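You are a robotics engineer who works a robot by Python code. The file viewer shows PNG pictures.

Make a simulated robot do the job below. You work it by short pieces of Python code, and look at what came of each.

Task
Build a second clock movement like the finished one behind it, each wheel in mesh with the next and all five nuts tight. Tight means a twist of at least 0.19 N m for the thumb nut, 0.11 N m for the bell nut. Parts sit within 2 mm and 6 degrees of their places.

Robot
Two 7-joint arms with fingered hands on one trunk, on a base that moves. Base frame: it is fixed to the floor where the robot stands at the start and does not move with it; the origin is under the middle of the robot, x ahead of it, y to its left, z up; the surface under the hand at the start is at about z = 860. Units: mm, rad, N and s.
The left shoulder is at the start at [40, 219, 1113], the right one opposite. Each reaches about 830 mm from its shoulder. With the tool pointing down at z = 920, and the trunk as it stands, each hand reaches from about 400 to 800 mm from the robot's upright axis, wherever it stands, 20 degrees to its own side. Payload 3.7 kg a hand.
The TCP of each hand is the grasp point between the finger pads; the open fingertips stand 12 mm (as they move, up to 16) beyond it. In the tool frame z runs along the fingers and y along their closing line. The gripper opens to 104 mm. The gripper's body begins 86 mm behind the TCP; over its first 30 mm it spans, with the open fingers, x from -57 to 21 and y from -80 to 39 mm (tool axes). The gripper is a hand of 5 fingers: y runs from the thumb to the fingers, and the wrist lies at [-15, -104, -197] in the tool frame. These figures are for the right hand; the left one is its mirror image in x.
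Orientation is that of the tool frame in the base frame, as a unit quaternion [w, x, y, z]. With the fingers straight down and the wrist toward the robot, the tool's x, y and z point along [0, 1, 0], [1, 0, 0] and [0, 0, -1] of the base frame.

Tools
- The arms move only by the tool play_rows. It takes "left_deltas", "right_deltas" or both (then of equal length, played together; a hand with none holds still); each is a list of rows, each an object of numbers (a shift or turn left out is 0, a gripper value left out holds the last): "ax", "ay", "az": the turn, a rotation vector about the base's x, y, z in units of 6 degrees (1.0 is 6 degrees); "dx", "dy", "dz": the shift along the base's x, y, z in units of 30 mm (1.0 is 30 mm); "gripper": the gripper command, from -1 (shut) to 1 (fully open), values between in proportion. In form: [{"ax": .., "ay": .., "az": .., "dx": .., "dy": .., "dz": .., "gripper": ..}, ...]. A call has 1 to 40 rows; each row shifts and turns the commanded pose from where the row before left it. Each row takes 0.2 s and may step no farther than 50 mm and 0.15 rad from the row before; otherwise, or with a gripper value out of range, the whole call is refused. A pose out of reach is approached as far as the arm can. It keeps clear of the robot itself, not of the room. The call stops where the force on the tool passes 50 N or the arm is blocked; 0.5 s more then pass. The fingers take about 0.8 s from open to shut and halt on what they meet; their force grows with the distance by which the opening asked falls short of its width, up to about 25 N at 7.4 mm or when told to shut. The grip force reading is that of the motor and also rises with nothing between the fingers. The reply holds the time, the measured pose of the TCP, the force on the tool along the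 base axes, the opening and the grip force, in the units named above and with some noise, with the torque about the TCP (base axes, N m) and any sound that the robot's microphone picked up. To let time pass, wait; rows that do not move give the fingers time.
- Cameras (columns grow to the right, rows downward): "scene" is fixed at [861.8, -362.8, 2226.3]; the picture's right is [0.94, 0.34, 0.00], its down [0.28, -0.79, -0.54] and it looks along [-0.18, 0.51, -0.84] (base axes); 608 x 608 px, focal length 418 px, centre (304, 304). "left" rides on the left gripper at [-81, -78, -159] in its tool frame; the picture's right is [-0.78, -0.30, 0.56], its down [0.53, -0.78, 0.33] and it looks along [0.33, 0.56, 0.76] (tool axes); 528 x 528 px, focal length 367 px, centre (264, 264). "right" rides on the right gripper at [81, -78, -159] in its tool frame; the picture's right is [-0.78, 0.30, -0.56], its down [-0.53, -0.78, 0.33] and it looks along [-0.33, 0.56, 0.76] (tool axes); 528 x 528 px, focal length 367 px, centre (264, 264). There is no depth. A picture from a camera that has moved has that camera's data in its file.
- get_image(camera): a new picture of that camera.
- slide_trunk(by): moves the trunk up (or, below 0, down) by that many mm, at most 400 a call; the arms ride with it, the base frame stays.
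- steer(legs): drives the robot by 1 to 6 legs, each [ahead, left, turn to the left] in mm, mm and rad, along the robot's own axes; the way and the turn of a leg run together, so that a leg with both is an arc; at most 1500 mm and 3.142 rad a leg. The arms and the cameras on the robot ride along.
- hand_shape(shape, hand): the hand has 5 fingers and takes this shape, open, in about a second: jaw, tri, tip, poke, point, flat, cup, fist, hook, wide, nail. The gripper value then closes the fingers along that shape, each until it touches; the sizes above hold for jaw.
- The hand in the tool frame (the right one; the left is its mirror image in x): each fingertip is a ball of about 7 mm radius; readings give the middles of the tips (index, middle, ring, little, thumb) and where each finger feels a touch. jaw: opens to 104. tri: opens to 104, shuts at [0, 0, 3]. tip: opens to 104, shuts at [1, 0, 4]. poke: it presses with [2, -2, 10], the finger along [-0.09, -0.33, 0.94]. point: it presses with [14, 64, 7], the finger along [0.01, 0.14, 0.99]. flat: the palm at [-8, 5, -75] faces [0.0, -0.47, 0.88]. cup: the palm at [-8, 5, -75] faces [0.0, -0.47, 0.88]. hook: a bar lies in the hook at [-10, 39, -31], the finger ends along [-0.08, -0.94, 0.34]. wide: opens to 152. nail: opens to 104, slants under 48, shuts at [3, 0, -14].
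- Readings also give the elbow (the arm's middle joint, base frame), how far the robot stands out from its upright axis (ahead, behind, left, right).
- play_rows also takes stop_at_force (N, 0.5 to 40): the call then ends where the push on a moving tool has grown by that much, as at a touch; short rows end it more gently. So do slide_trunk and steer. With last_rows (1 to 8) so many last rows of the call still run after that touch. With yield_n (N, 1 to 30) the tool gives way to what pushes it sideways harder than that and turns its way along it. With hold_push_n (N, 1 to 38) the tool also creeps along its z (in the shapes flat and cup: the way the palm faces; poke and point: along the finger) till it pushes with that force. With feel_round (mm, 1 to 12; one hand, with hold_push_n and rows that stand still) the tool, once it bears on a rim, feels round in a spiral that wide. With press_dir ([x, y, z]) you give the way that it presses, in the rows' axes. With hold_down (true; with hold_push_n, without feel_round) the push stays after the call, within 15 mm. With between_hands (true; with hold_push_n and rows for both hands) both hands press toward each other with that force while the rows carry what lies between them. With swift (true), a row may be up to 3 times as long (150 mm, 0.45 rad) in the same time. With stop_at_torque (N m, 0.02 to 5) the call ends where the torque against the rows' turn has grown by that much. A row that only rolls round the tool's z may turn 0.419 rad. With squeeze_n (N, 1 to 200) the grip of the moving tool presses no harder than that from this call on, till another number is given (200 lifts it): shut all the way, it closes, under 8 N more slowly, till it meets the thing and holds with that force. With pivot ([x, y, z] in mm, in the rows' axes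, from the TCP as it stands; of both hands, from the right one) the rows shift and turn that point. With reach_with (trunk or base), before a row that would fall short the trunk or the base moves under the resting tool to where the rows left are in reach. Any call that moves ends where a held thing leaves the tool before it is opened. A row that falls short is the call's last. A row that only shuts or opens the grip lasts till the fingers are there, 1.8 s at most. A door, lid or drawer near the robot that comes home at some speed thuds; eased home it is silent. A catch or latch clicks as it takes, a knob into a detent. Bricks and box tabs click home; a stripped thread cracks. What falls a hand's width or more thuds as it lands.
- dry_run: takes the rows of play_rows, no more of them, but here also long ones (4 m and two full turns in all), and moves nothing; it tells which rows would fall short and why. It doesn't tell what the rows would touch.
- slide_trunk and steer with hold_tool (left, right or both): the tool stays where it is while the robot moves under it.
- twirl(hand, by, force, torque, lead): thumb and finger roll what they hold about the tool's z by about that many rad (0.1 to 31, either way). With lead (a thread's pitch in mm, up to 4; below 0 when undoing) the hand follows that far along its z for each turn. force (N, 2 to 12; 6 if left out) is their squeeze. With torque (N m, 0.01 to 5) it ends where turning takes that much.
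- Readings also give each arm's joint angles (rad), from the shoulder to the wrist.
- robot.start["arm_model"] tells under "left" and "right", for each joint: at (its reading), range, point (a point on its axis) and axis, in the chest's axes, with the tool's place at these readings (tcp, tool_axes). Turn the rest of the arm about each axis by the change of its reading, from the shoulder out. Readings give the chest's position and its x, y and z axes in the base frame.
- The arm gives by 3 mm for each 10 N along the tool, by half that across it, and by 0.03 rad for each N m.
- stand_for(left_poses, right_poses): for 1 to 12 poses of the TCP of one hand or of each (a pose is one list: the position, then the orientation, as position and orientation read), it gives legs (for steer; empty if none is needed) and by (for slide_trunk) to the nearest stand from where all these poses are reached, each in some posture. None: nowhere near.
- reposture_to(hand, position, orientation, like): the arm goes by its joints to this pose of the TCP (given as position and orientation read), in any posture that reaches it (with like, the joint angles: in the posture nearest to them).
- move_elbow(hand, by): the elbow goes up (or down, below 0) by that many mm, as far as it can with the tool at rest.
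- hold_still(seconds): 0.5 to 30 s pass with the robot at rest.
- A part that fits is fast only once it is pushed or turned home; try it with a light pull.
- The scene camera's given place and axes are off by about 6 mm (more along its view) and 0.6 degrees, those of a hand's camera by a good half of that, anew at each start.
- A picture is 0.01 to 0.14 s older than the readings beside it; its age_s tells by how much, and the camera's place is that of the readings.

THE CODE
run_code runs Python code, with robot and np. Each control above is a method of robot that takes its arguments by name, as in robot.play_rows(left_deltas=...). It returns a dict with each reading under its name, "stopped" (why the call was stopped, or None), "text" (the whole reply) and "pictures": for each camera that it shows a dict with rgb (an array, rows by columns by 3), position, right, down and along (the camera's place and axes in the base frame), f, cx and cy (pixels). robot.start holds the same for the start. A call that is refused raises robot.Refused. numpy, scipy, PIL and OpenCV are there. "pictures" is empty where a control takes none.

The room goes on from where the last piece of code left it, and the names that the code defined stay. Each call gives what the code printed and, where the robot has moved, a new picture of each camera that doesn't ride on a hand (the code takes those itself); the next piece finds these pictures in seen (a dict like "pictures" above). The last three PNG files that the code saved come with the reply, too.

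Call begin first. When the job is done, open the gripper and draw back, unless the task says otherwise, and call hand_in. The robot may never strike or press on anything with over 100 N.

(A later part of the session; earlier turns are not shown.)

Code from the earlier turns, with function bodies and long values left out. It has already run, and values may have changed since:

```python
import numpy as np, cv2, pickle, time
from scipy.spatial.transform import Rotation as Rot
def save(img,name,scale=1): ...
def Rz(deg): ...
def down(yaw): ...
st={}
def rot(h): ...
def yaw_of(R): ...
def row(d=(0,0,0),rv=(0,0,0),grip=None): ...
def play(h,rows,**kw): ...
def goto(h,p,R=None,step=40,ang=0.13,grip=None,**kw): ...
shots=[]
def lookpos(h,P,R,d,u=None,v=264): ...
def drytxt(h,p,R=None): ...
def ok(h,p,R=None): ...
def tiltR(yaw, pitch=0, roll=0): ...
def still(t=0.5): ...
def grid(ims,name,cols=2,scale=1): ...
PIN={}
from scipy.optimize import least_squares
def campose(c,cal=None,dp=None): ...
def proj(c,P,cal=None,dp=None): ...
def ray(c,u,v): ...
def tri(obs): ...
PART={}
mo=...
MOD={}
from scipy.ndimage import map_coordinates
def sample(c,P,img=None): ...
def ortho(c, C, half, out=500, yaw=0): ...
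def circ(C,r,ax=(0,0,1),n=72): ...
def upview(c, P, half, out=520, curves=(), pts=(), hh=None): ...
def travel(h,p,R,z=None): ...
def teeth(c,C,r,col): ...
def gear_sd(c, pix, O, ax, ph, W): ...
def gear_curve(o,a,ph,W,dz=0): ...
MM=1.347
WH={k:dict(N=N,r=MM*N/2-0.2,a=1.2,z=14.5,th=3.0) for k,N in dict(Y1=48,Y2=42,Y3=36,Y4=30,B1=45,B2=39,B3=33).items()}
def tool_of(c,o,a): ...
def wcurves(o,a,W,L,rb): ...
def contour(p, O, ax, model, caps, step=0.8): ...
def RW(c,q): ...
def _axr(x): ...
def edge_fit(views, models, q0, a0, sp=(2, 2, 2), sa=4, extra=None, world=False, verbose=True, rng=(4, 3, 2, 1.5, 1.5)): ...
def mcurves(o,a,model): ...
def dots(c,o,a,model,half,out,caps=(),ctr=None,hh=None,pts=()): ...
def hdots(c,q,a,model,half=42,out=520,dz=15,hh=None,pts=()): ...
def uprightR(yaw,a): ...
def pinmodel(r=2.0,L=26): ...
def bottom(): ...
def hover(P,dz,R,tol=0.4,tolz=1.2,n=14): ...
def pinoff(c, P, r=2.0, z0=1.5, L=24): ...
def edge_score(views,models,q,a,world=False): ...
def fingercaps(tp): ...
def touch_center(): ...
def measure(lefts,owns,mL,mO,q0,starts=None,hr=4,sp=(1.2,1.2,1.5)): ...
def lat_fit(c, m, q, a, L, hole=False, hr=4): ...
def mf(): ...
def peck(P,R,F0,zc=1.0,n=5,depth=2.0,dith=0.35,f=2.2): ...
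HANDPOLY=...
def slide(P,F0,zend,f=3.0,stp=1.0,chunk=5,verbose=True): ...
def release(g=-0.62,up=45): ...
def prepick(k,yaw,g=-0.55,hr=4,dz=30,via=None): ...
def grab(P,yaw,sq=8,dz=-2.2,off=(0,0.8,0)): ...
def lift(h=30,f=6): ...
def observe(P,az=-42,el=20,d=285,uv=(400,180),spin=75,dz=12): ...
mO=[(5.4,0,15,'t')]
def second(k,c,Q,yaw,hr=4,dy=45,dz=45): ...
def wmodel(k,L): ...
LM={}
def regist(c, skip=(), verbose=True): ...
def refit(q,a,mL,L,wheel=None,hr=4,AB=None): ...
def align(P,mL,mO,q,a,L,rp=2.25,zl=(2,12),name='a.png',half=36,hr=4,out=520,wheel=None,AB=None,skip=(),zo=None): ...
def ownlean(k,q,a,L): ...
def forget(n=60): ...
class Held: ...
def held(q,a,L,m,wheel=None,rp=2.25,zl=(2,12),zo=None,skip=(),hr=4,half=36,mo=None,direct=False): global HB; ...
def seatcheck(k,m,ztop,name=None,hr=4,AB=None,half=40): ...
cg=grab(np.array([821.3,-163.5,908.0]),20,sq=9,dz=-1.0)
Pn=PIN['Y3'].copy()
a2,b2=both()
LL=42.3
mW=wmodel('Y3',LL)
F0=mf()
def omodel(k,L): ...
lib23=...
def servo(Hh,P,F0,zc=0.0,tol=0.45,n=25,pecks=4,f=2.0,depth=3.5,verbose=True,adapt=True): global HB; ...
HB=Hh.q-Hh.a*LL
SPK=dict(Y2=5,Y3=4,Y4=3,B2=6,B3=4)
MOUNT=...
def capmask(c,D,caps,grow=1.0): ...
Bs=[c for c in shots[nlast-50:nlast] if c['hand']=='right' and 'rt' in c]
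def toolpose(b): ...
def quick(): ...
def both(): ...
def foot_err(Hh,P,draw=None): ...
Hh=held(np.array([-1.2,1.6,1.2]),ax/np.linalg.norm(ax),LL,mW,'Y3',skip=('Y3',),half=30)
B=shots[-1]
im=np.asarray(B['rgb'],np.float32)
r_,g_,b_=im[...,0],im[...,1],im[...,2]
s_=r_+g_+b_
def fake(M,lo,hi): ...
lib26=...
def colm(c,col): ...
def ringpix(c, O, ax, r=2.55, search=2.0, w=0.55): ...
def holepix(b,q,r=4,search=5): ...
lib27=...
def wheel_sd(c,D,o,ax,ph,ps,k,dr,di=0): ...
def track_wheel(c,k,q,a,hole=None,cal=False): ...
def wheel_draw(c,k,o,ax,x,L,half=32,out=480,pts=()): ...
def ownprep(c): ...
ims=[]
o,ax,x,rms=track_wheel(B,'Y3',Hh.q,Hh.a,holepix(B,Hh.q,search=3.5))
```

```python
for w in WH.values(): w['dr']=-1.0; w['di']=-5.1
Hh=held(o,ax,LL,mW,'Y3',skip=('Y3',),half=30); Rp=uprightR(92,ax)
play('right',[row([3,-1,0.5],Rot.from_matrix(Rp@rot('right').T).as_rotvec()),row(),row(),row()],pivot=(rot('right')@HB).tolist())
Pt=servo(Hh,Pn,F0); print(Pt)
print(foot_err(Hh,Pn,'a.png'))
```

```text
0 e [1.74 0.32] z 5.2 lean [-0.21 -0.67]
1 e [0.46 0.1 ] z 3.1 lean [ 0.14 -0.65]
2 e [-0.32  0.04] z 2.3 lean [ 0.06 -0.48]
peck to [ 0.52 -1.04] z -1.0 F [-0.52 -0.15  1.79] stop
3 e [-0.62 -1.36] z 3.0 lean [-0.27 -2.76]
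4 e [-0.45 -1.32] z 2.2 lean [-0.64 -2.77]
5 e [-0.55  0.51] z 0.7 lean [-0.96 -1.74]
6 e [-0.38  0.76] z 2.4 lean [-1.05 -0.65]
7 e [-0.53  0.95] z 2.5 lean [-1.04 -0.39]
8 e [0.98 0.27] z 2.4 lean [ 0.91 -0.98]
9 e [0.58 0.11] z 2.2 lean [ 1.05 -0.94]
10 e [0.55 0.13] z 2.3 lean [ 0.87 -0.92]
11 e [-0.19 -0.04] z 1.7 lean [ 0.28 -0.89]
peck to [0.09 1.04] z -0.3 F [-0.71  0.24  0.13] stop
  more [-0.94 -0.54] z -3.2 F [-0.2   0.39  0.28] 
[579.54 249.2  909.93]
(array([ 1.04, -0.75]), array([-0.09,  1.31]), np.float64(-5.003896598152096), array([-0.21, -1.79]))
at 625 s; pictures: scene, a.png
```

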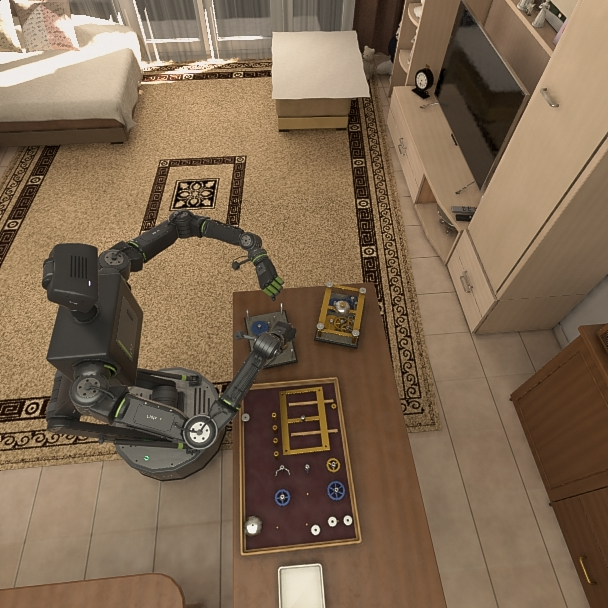

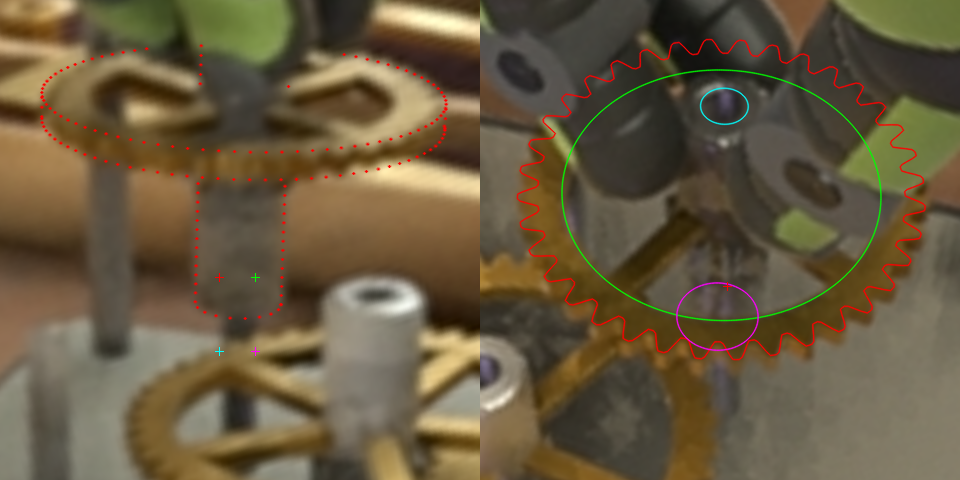

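```python
print(slide(Pt,F0,-29,f=2.5,chunk=4))
a3,b3=both()
grid([hdots(a3,Hh.q,Hh.a,mW,36,520,22),hdots(b3,Hh.q,Hh.a,mO,36,520,22)],'a.png')
```

```text
slide [ 1.17  0.15 -8.83] F [-0.68 -0.04  0.01] 
slide [  0.87   0.35 -13.53] F [-0.52 -0.05  0.23] 
slide [  0.17  -1.45 -17.43] F [-0.82  0.45 -0.18] 
slide [  0.77   0.95 -22.43] F [-0.27  0.01 -0.13] 
slide [  0.07   0.35 -25.03] F [ 1.62 -0.15  1.34] stop
False
at 635 s; pictures: scene, a.png
```

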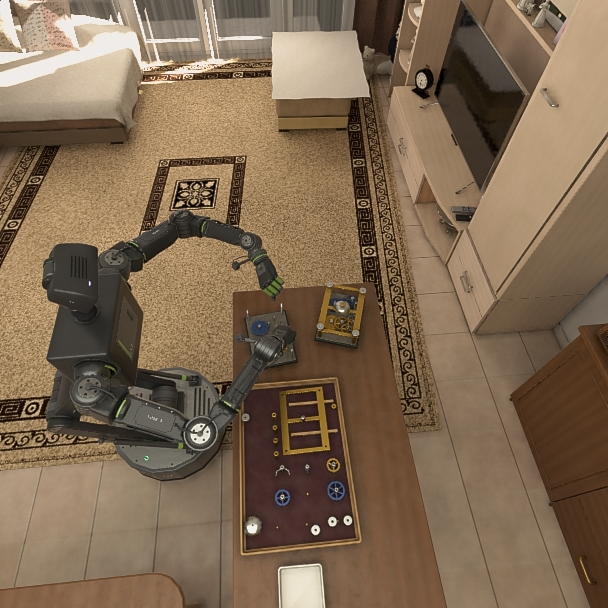

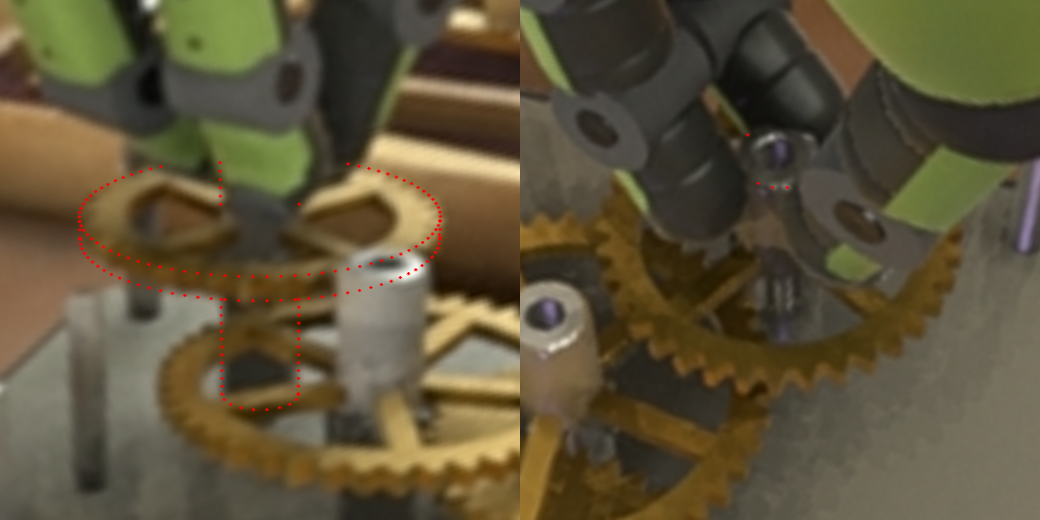

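```python
lib28=r'''
def spin(deg,dz=0,n=2,**kw):
    return play('right',[row([0,0,dz/n],[0,0,np.radians(deg)/n])]*n+[row()]*3,pivot=(rot('right')@HB).tolist(),**kw)
def mesh(P,F0,steps,zs=-26.8,push=1.2):
    for s in steps:
        F=mf()-F0; b=bottom()-P
        play('right',[row([-0.4*b[0],-0.4*b[1],np.clip((F[2]-push)*0.6,-1.2,1)]),row()]) ; spin(s); F=mf()-F0
        print('yaw %.0f'%yaw_of(rot('right')),bottom()-P,'F',F,'T',st['right_ft_torque'][2])
        if F[2]<0.5:
            slide(P,F0,-29.5,f=2.0,chunk=4)
            if bottom()[2]-P[2]<zs: return True
    return False
'''
open('/workdir/lib28.py','w').write(lib28); exec(lib28)
print(mesh(Pt,F0,[6,6,-6,-6,-6,-6,-6,-6]))
a3,b3=both()
grid([hdots(a3,Hh.q,Hh.a,mW,36,520,22),hdots(b3,Hh.q,Hh.a,mO,36,520,22)],'a.png')
```

```text
yaw 98 [  0.11   0.69 -24.63] F [ 1.65 -0.65  0.02] T -0.02
slide [  0.32   0.88 -26.13] F [ 1.85 -0.19 -0.45] stop
yaw 104 [  0.05   1.17 -26.42] F [ 2.35 -1.26  0.5 ] T -0.04
yaw 98 [  0.27   0.84 -26.61] F [3.05 1.6  0.59] T 0.01
yaw 92 [ -0.34   0.34 -27.42] F [1.51 0.29 0.81] T 0.0
yaw 86 [ -0.45  -1.32 -27.62] F [0.44 1.68 0.68] T -0.01
yaw 80 [  0.04  -0.47 -27.72] F [0.27 0.84 0.36] T -0.01
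slide [ -0.78  -0.76 -29.92] F [ 1.44 -0.05  1.4 ] 
True
at 649 s; pictures: scene, a.png
```

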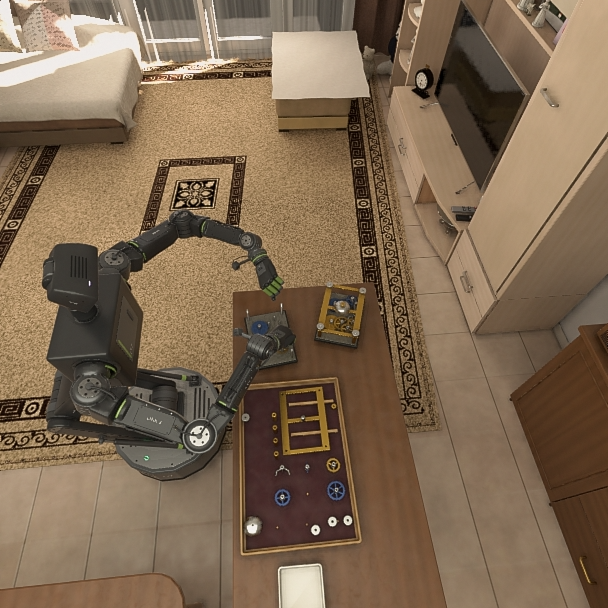

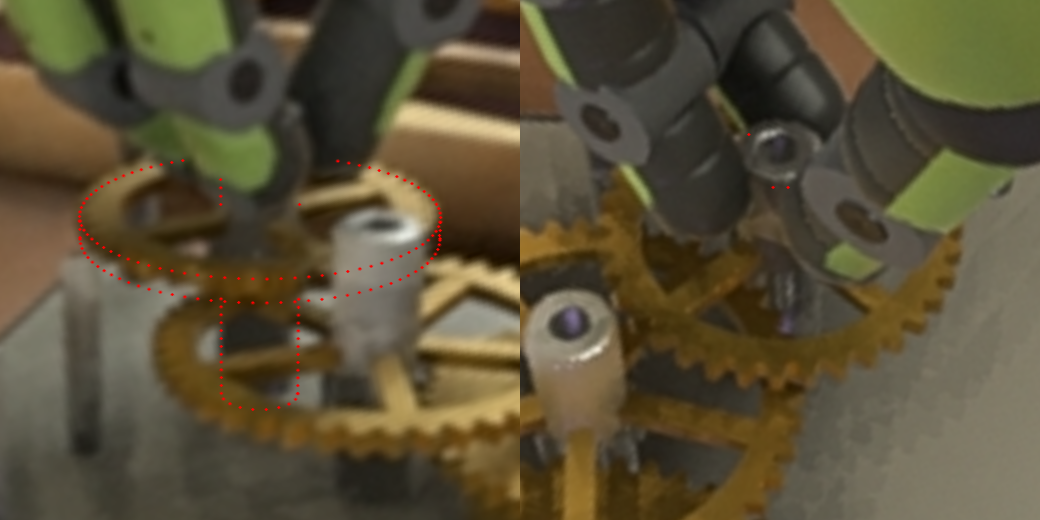

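```python
release(up=70); MOUNT['Y3']=925.0; LM['Y3']=(PIN['Y3']*[1,1,0]+[0,0,925.0],-1,2.5)
im1=seatcheck('Y3',mW,925.0); save(im1,'a.png')
goto('right',[700,0,1000],down(20))
for kk in ('Y4','A','F','B2','B3','N1','N2','N3','BN','BELL'):
    print(kk,[(y,ok('right',PART[kk]+[0,0,0],down(y)),ok('right',PART[kk]*[1,1,0]+[0,0,990],down(y))) for y in (0,20,40)])
```

```text
Y3 top z 923.3 (expected 925.0), view shift [ 0.21 -0.26 -1.03]
Y4 [(0, True, True), (20, True, True), (40, True, True)]
A [(0, True, True), (20, True, True), (40, True, True)]
F [(0, True, True), (20, True, True), (40, True, True)]
B2 [(0, True, True), (20, False, False), (40, False, False)]
B3 [(0, True, True), (20, True, True), (40, True, True)]
N1 [(0, True, True), (20, False, False), (40, False, False)]
N2 [(0, False, False), (20, False, False), (40, False, False)]
N3 [(0, False, False), (20, False, False), (40, False, False)]
BN [(0, True, True), (20, True, True), (40, True, True)]
BELL [(0, True, True), (20, True, True), (40, True, True)]
at 655 s; pictures: scene, a.png
```

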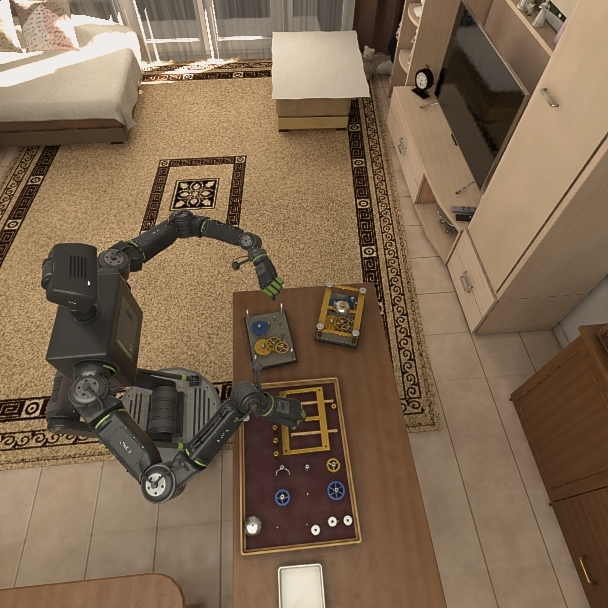

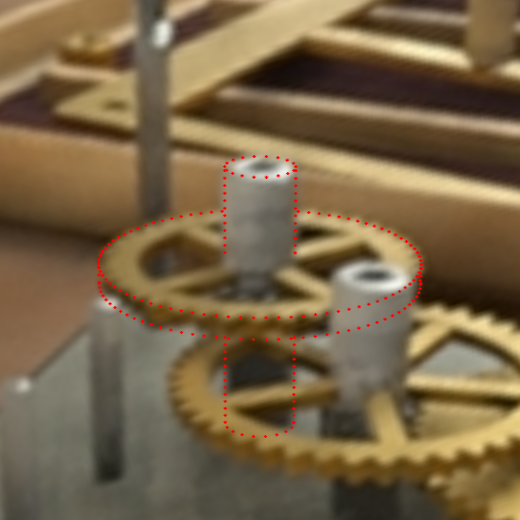

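```python
lib29=lib23.replace("e,rhs,zf,lean=foot_err(Hh,P); z=","e,rhs,zf,lean=foot_err(Hh,P); e=e+[0,0.6,-0.6,1.1,-1.1,0,0][np_]*(rot('right')@np.array([-.7,-.71,0]))[:2]; z=").replace("pecks=4","pecks=5").replace("n=25","n=30")
open('/workdir/lib29.py','w').write(lib29); exec(lib29)
c,Q=prepick('Y4',10); P2,c2=second('Y4',c,Q,10,dy=-40)
grid([upview(c,Q,45,520,pts=[Q]),upview(c2,P2,45,520,pts=[P2])],'a.png')
```

```text
goto off [1.3  3.03 3.58] 0.46572942371038206
seen at [870.78 -64.77 913.42] diff [1.98 0.27 0.  ]
two views [869.84 -63.78 914.47] [[-1.1, -0.1], [0.9, -0.5]]
at 668 s; pictures: scene, a.png
```

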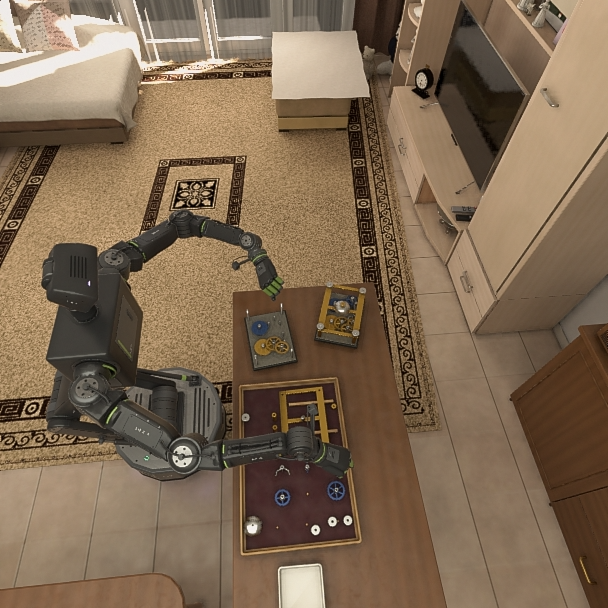

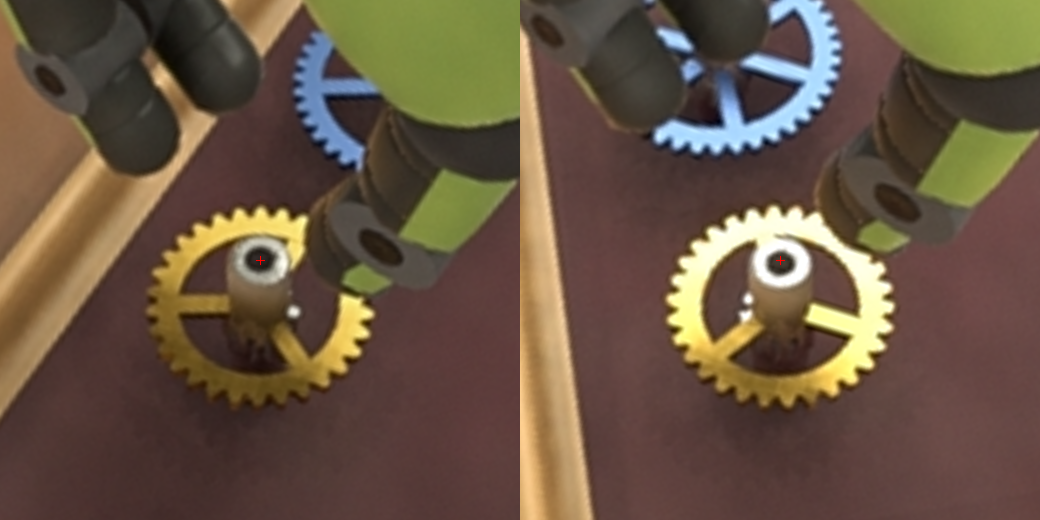

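```python
lib30=r'''
def meas2(k,Pn,LL,m,yaw,pm,y0=10,z0=-1.5,zt=1020,mo=None,hr=4,half=34):
    travel('right',pm,down(y0),z=zt); a2,b2=both(); goto('right',pm,down(yaw if yaw>75 else 90),ang=0.1); a1,b1=both()
    q,a=measure([a1,a2],[b1,b2],m,mo or mO,[*touch_center(),z0],hr=hr)
    grid([hdots(a2,q,a,m,half,out=420,dz=LL/2),hdots(a1,q,a,m,half,out=420,dz=LL/2),hdots(b1,q,a,m,half,out=420)],'a.png',3)
    if yaw<=75: goto('right',pm,down(yaw),ang=0.1)
    return q,a
'''
open('/workdir/lib30.py','w').write(lib30); exec(lib30)
cg=grab(np.array([870.0,-64.2,914.0]),10,sq=9,dz=-2.0); lift(30); lift(50)
Pn=PIN['Y4'].copy(); LL=48.0; mW=wmodel('Y4',LL)
q,a=meas2('Y4',Pn,LL,mW,62,Pn+[-10,-25,92])
Hh=held(q,a,LL,mW,'Y4',skip=('Y4',),half=30,zo=None); Rp=uprightR(62,a)
hover(Pn,40,Rp,tol=2,n=1); hover(Pn,6,Rp,tol=1,n=3); still(); F0=mf()
print(foot_err(Hh,Pn,'b.png'),Hh.last)
```

```text
err [ 0.31 -0.04  0.8 ]
gap 4.0 gf 6.5 [[4.1, 4.5, 3.6], [-5.0, 5.7, 3.9], None, None, [-0.3, -4.8, 4.4]] [-0.96  1.2 ] [-0.06 -0.17  0.18]
lifted [870.9 -65.  941.5] [-0.15  0.06 -0.6 ] [[4.6, 4.3, 3.5], [-4.4, 4.7, 4.2], None, None, [0.1, -5.2, 3.0]] gf 6.6
lifted [869.9 -64.8 990.9] [-0.08  0.21 -0.26] [[4.4, 4.2, 3.4], [-5.7, 5.0, 3.0], None, None, [-0.7, -4.2, 3.1]] gf 9.3
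goto off [-1.4  2.4  1.6] 0.0
score 0.952 top [ 0.26  1.61 -1.24] lean [-1.67  2.82]
score 0.937 top [-0.26  2.32 -0.34] lean [-2.49  4.12]
(array([-1.09,  0.05]), array([ 0.62, -0.41]), np.float64(4.942501848347547), array([0.4 , 0.62])) (array([ 0.28,  2.42, -1.18]), array([-0.01,  0.04, -1.  ]))
at 701 s; pictures: scene, a.png, b.png
```

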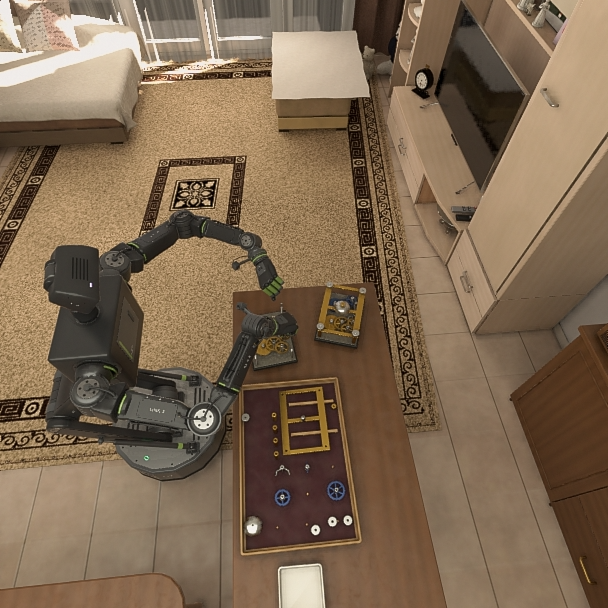

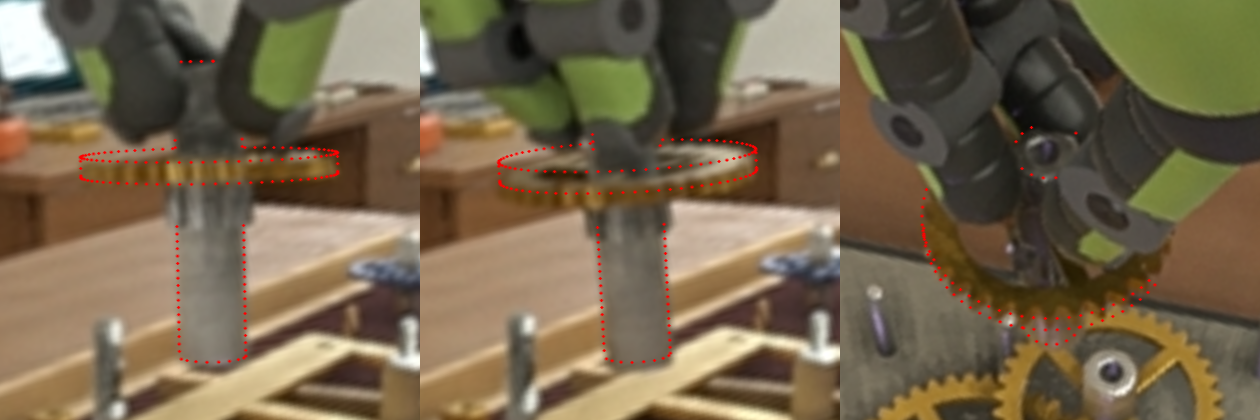

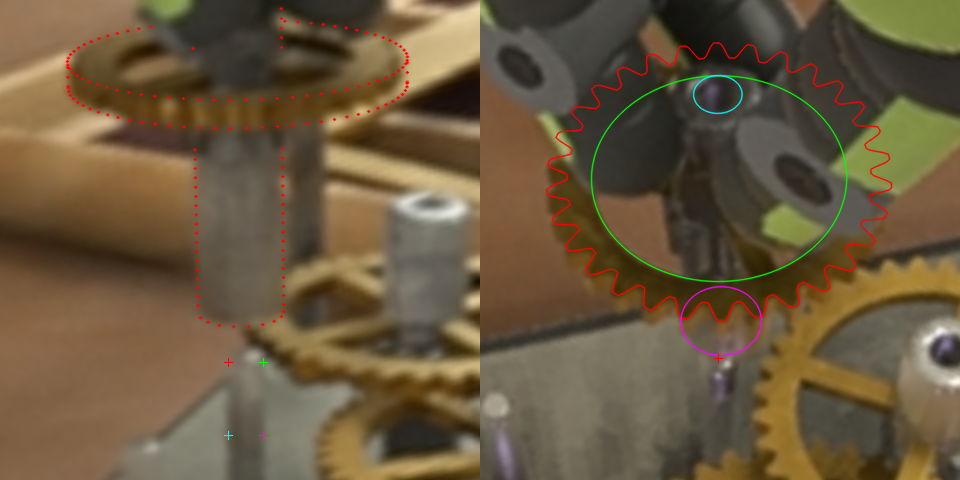

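```python
lib31=lib29.replace("e=e+[0,","e=e+np.array(getattr(Hh,'bias',(0,0)))+[0,"); open('/workdir/lib31.py','w').write(lib31); exec(lib31)
Hh.bias=(0,0.2)
Pt=servo(Hh,Pn,F0); print(Pt)
print(foot_err(Hh,Pn,'a.png'))
```

```text
0 e [-1.31  0.27] z 5.2 lean [0.23 0.72]
1 e [-0.63 -0.73] z 4.2 lean [0.01 0.63]
2 e [-0.74 -0.78] z 1.9 lean [1.11 0.61]
3 e [0.03 0.34] z 1.3 lean [0.49 0.61]
peck to [-0.63  0.06] z -4.1 F [ 0.48 -0.38  0.55] 
[578.37 278.66 909.92]
(array([ 0.99, -0.8 ]), array([0.06, 1.11]), np.float64(-2.831586287085088), array([1.48, 0.25]))
at 707 s; pictures: scene, a.png
```

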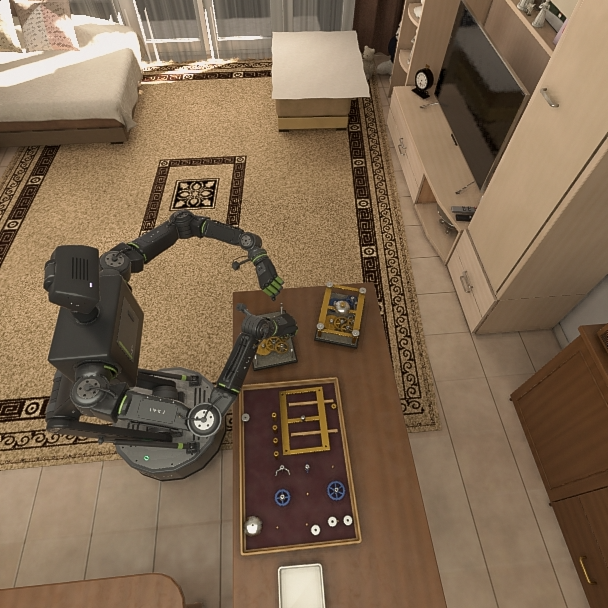

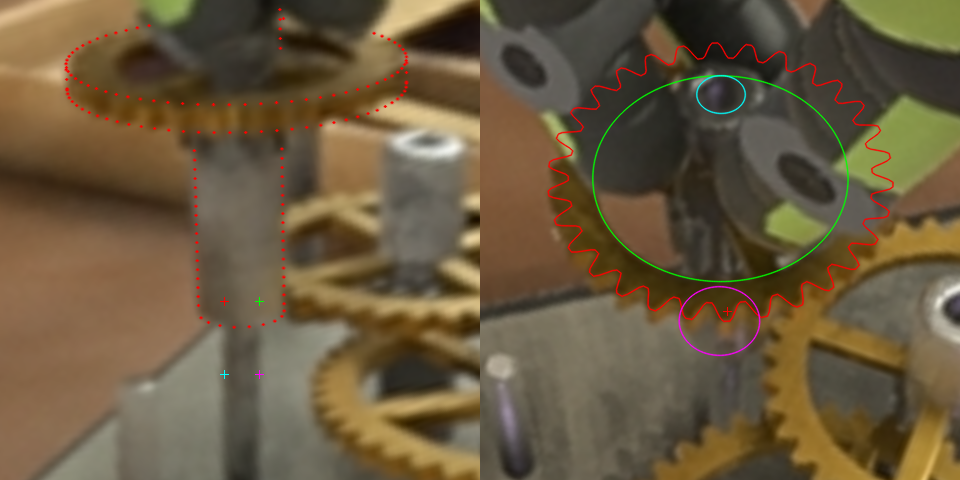

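```python
slide(Pt,F0,-29,f=2.5,chunk=4)
if bottom()[2]-Pt[2]>-26.8: print(mesh(Pt,F0,[-6]*7))
a3,b3=both()
grid([hdots(a3,Hh.q,Hh.a,mW,36,520,22),hdots(b3,Hh.q,Hh.a,mO,36,520,22)],'a.png')
```

```text
slide [-0.73 -0.84 -7.01] F [ 0.11  0.28 -0.09] 
slide [-0.33  0.66 -9.31] F [ 0.    0.18 -0.23] 
slide [ -0.33   0.56 -14.11] F [0.18 0.03 0.02] 
slide [  0.67   0.96 -17.61] F [-0.71 -0.73  1.16] 
slide [ -0.33   0.76 -20.81] F [-0.56 -0.2   0.05] 
slide [  1.11  -0.98 -24.71] F [-1.15  0.13  1.14] 
slide [ -0.12  -0.99 -27.91] F [-1.25  0.46  1.35] stop
at 719 s; pictures: scene, a.png
```

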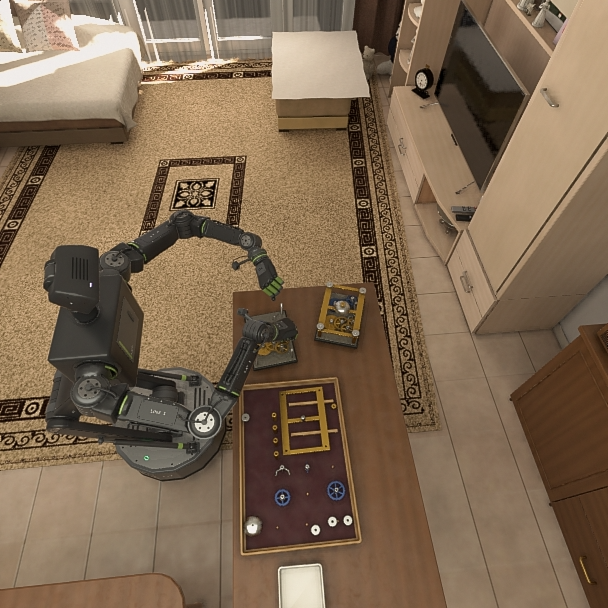

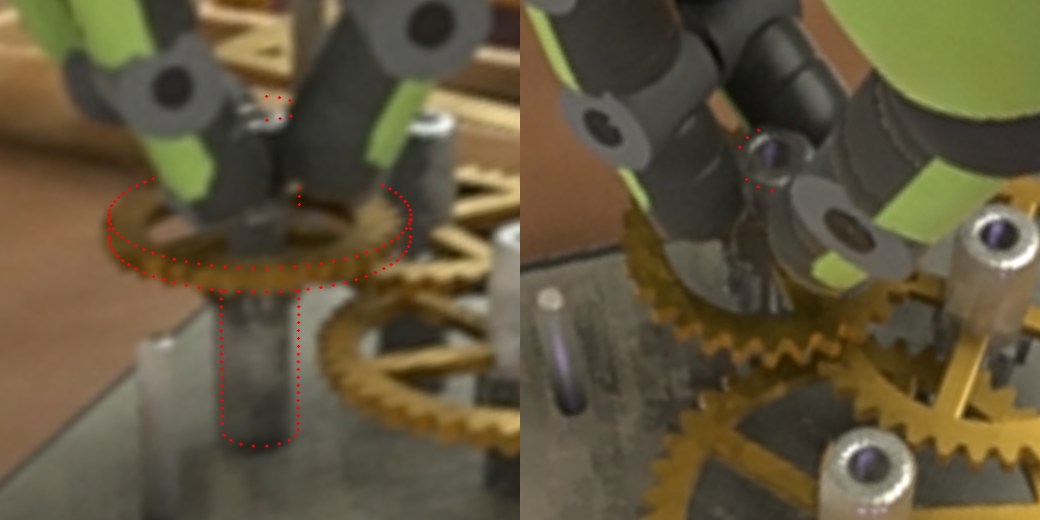

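```python
A0,B0=both(); spin(-30,n=8,stop_at_force=5); print(mf()-F0,bottom()-Pt); A1,B1=both()
release(g=-0.66,up=70); MOUNT['Y4']=930.5; LM['Y4']=(PIN['Y4']*[1,1,0]+[0,0,930.5],-1,2.5)
im1=seatcheck('Y4',mW,930.5)
C3=PIN['Y3']*[1,1,0]+[-15,0,909.5]
grid([ortho(B0,C3,42,520),ortho(B1,C3,42,520),im1],'a.png',3)
```

```text
[-1.09  1.16  0.54] [  0.48  -0.37 -28.  ]
Y4 top z 929.6 (expected 930.5), view shift [ 0.15 -0.16 -0.95]
at 726 s; pictures: scene, a.png
```

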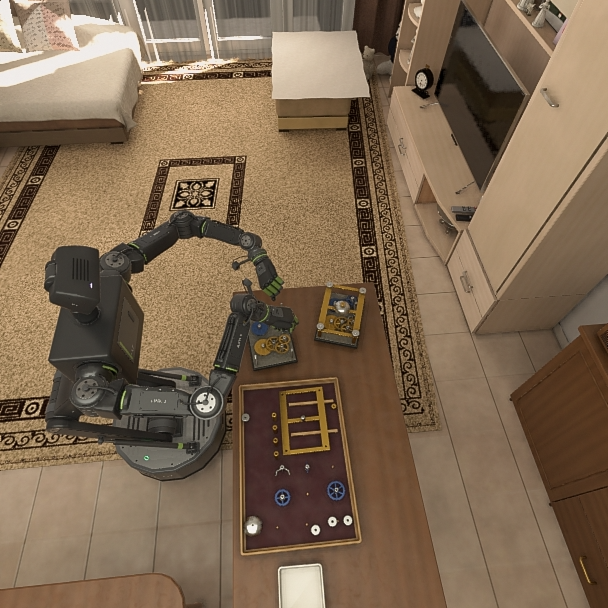

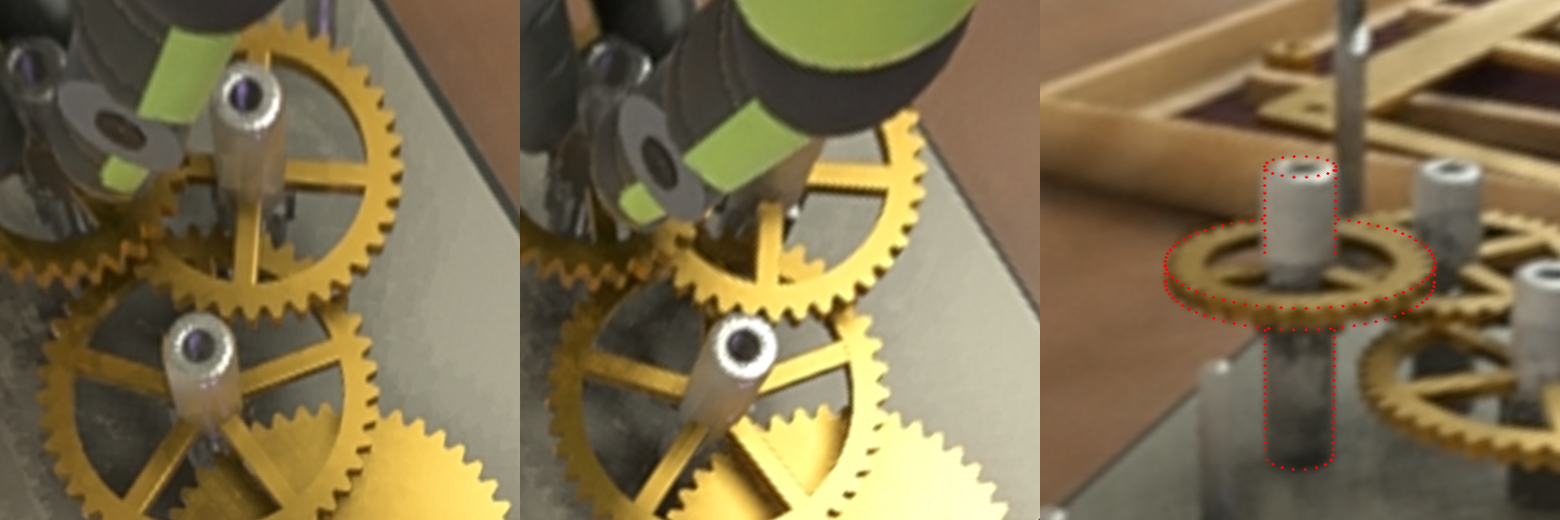

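```python
def spoke_phase(c,k,z,n=None,rr=(8.5,13)):
    n=n or SPK[k]; th=np.radians(np.arange(0,360,0.5)); M=colm(c,k[0]); t=regist(c,verbose=False)
    R=MM*WH[k]['N']/2; rs=np.arange(8.5,R-7,0.5)
    P=PIN[k]*[1,1,0]+t*[1,1,0]+np.stack([rs[:,None]*np.cos(th),rs[:,None]*np.sin(th),np.full((len(rs),len(th)),z+t[2])],-1)
    return sample(c,P).astype(np.uint8)
ims=[]
for c in (A0,A1): ims.append(cv2.resize(spoke_phase(c,'Y4',915.5),(1440,110)))
for c in (A0,A1,B0,B1): ims.append(cv2.resize(spoke_phase(c,'Y3',909.5),(1440,110)))
grid(ims,'a.png',1)
```

```text
at 726 s; pictures: a.png
```

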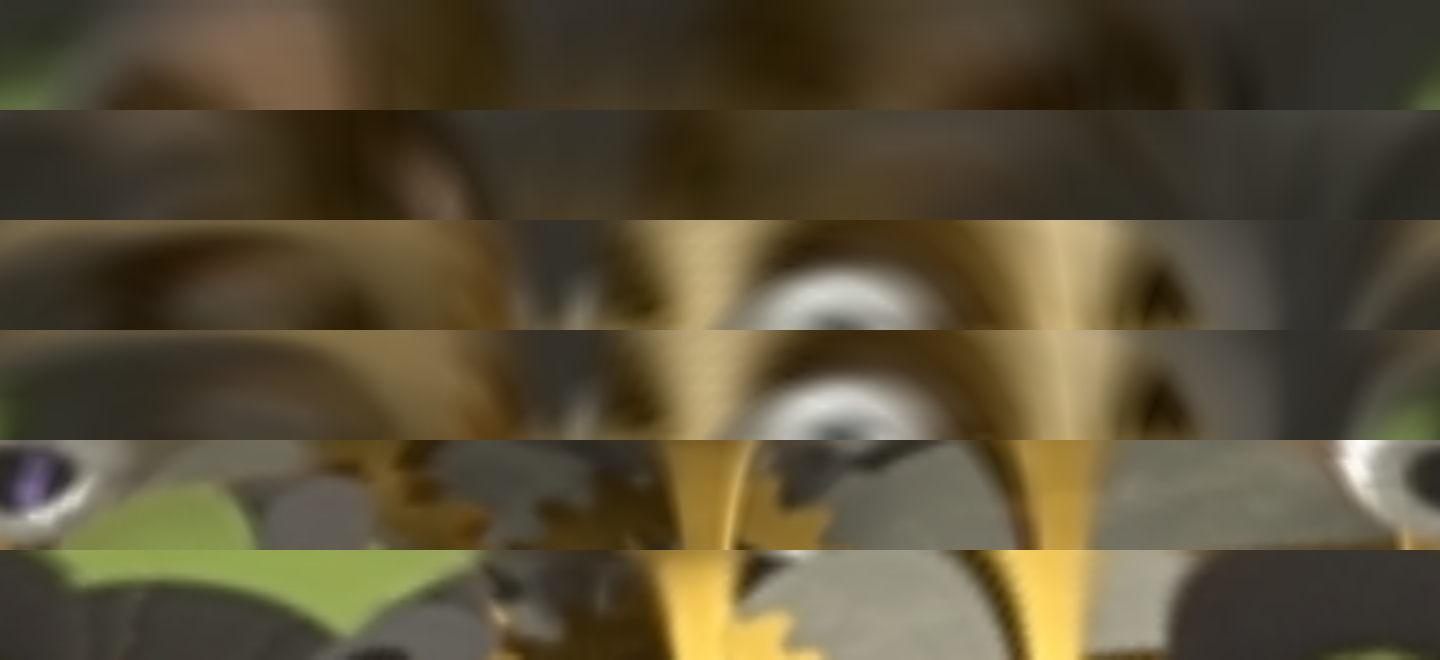

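```python
Ptop=PIN['Y4']*[1,1,0]+[0.3,-0.2,930.5]
goto('right',Ptop+[0,0,25],down(66),step=15); play('right',[row(grip=-0.66)])
grab(Ptop,66,sq=9,dz=-1.5,off=(-0.5,1.5,0)); HB=np.array([*touch_center(),46.5]); F0=np.array([0,0,-0.3])
S_=[both()]
for i in range(4):
    spin(-18,n=5,stop_at_force=5); print(yaw_of(rot('right')),mf()-F0,st['right_ft_torque'],st['right_joint angles']); S_.append(both())
grid([cv2.resize(spoke_phase(c[0],'Y3',909.5)[:,280:620],(1020,60)) for c in S_]+[cv2.resize(spoke_phase(c[0],'Y2',903.7)[:,140:480],(1020,60)) for c in S_],'a.png',1)
```

```text
err [0.24 0.34 0.  ]
gap 3.9 gf 8.2 [[4.6, 3.9, 4.6], [-3.8, 5.0, 5.5], None, None, [0.4, -3.9, 2.0]] [-0.01  1.35] [0.03 0.36 0.16]
47.908199995676675 [-0.02  0.1   3.12] [0.02, -0.03, 0.04] [1.37, 0.283, -1.227, 1.447, 0.922, -1.328, 0.707]
30.254357908008302 [0.62 0.39 3.05] [0.01, -0.04, 0.01] [1.386, 0.216, -1.269, 1.443, 0.784, -1.489, 1.047]
12.017988039834176 [-0.45  1.01  3.05] [0.01, 0.0, 0.03] [1.391, 0.122, -1.278, 1.372, 0.689, -1.674, 1.325]
-5.999789436792089 [0.1  1.81 2.54] [0.0, -0.03, 0.02] [1.414, 0.016, -1.288, 1.232, 0.66, -1.829, 1.562]
at 744 s; pictures: scene, a.png
```

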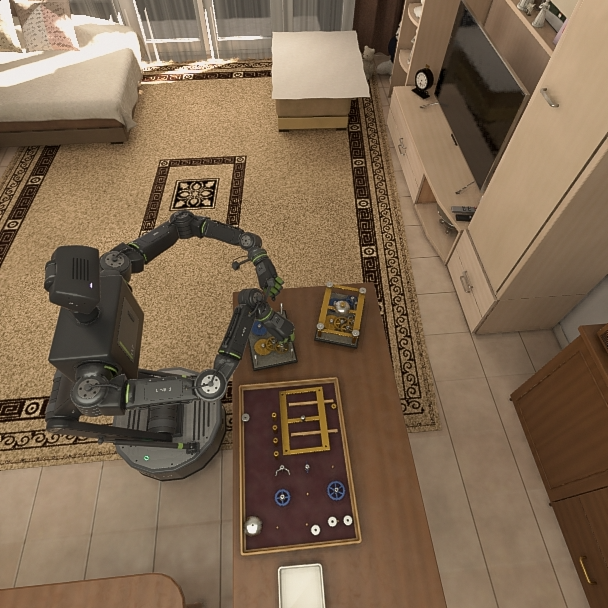

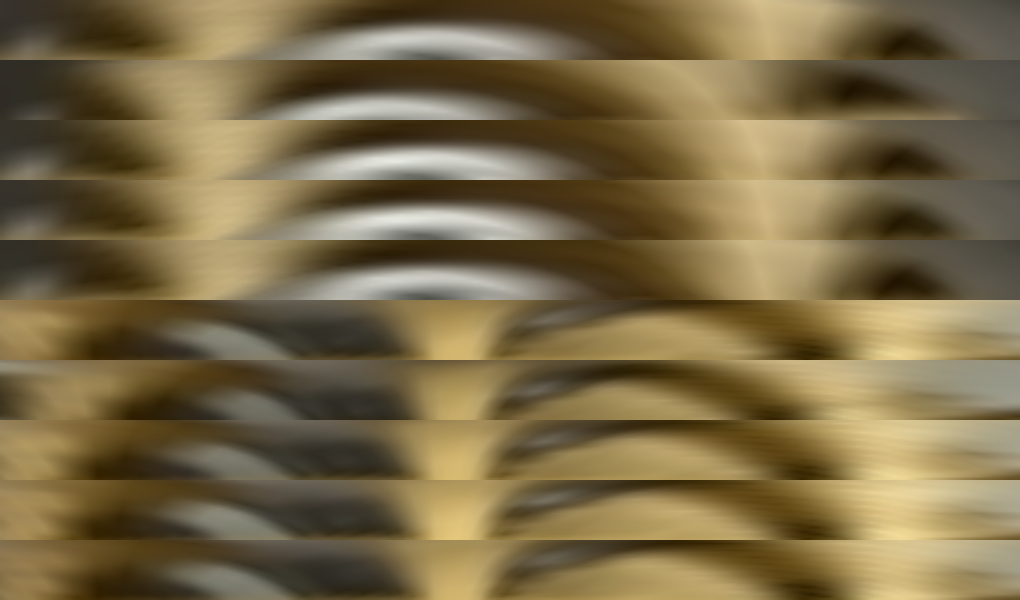

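```python
C4=PIN['Y4']*[1,1,0]+[0,0,915.5]
grid([ortho(c[1],C4,30,310) for c in S_]+[upview(c[0],C4,26,310) for c in S_],'a.png',5)
```

```text
at 744 s; pictures: a.png
```

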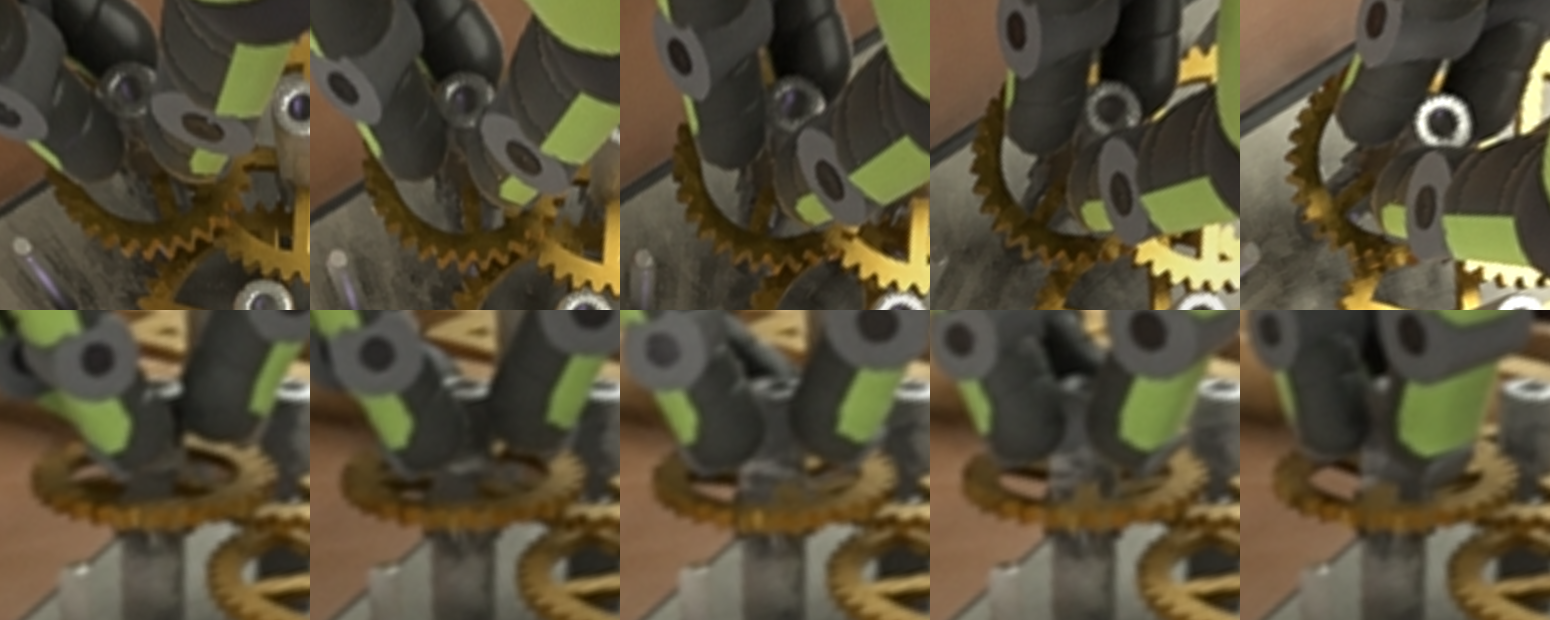

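```python
spin(20,n=5,stop_at_force=5)
release(g=-0.66,up=60)
ims=[]
for yaw,pi,ro,d,u,v in [(40,25,0,215,150,260),(60,0,18,215,150,400),(0,0,15,215,130,380)]:
    R=tiltR(yaw,pi,ro); T=np.array([579.2,272,908.]); p=lookpos('right',T,R,d,u,v); p[2]=max(p[2],975)
    tx=drytxt('right',p,R); print(p,tx[:80])
    if not tx.startswith('every'): continue
    goto('right',p,R,step=20,ang=0.1); A,B=both(); ims.append(upview(B,T,30,520))
grid(ims,'a.png',3)
```

```text
[596.34 203.74 975.  ] every row is in reach
[633.88 291.1  975.  ] every row is in reach
goto off [ 2.82 -1.3  -2.5 ] 0.513104146656592
[618.01 222.17 975.  ] every row is in reach
at 757 s; pictures: scene, a.png
```

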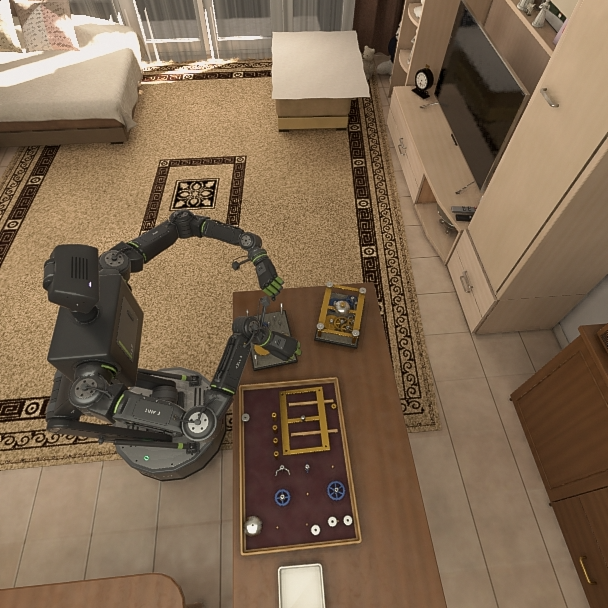

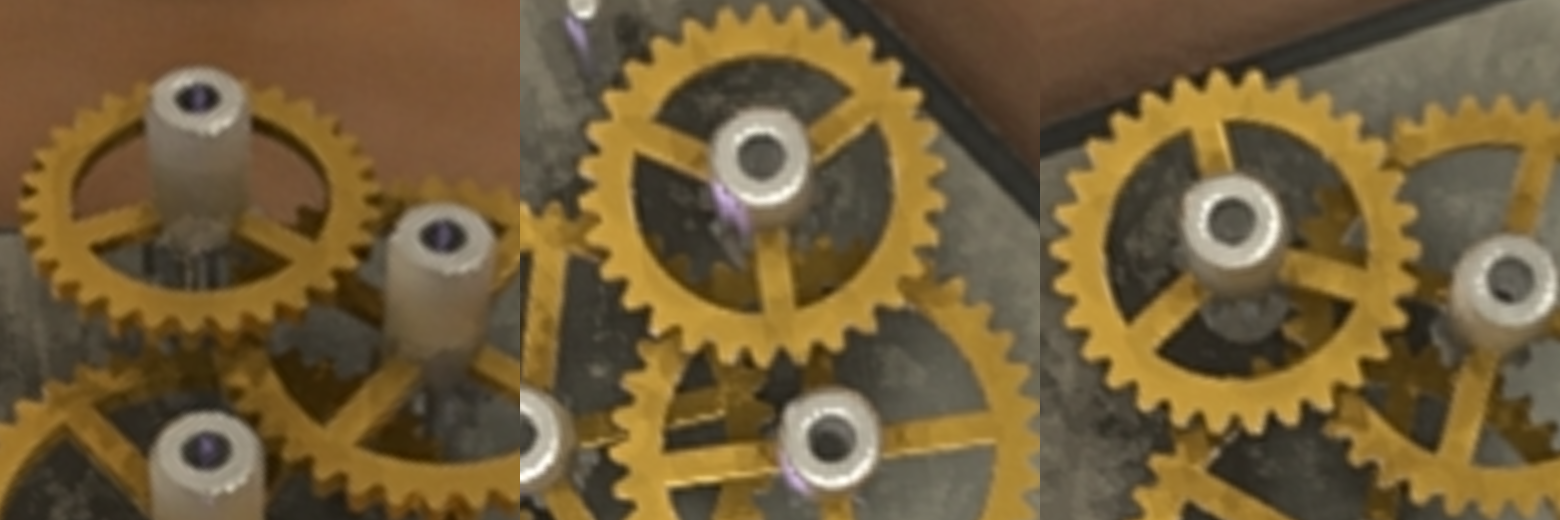

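```python
for k_,o_ in mo.items(): MOD[k_]=tri(o_)[0]
print({k_:MOD[k_].round(1).tolist() for k_ in ('Y1','Y2','Y3','Y4','A','F','B3','B2','B1','nutNL','nutFR','nutFL','bn')})
ks=['Y1','Y2','Y3','Y4','F','B3','B2','B1']; X=np.array([PIN[k_][:2] for k_ in ks]); Y=np.array([MOD[k_][:2] for k_ in ks])
zc_=((Y-Y.mean(0))@[1,1j]*np.conj((X-X.mean(0))@[1,1j])).sum(); MROT=np.degrees(np.angle(zc_)); print('model turned by',MROT)
def tomodel(P): return np.array([*(Rz(MROT)[:2,:2]@(np.asarray(P)[:2]-X.mean(0))+Y.mean(0)),P[2]])
dA=np.degrees(np.arctan2(*(PIN['Y4']-PIN['A'])[1::-1])); print('anchor to wheel',dA,tomodel(PIN['A']))
def cross(im):
    im=im.copy(); n=im.shape[0]; cv2.line(im,(n//2,0),(n//2,n),(255,0,0),1); cv2.line(im,(0,n//2),(n,n//2),(255,0,0),1); return im
Cm=tomodel(PIN['A']); Cm[2]=915.3
ims=[cross(ortho(shots[i],Cm,32,390,dA+MROT)) for i in (2,4,5,31)]
ims+=[cross(ortho(shots[i],PART['A']*[1,1,0]+[0,0,898.5],32,390,-65)) for i in (13,15,16,17)]
grid(ims,'a.png',4)
```

```text
{'Y1': [711.6, 413.5, 910.0], 'Y2': [749.4, 419.9, 917.9], 'Y3': [776.8, 399.2, 923.6], 'Y4': [787.7, 426.7, 930.7], 'A': [783.8, 454.7, 930.2], 'F': [776.6, 505.1, 930.4], 'B3': [757.7, 526.8, 924.4], 'B2': [735.7, 502.4, 918.3], 'B1': [701.5, 492.6, 911.7], 'nutNL': [661.4, 538.3, 949.6], 'nutFR': [810.2, 370.5, 950.9], 'nutFL': [786.8, 554.7, 948.8], 'bn': [734.9, 453.4, 978.2]}
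model turned by -25.071911429891948
anchor to wheel -57.59145559971623 [784.23 457.58 909.88]
at 757 s; pictures: a.png
```

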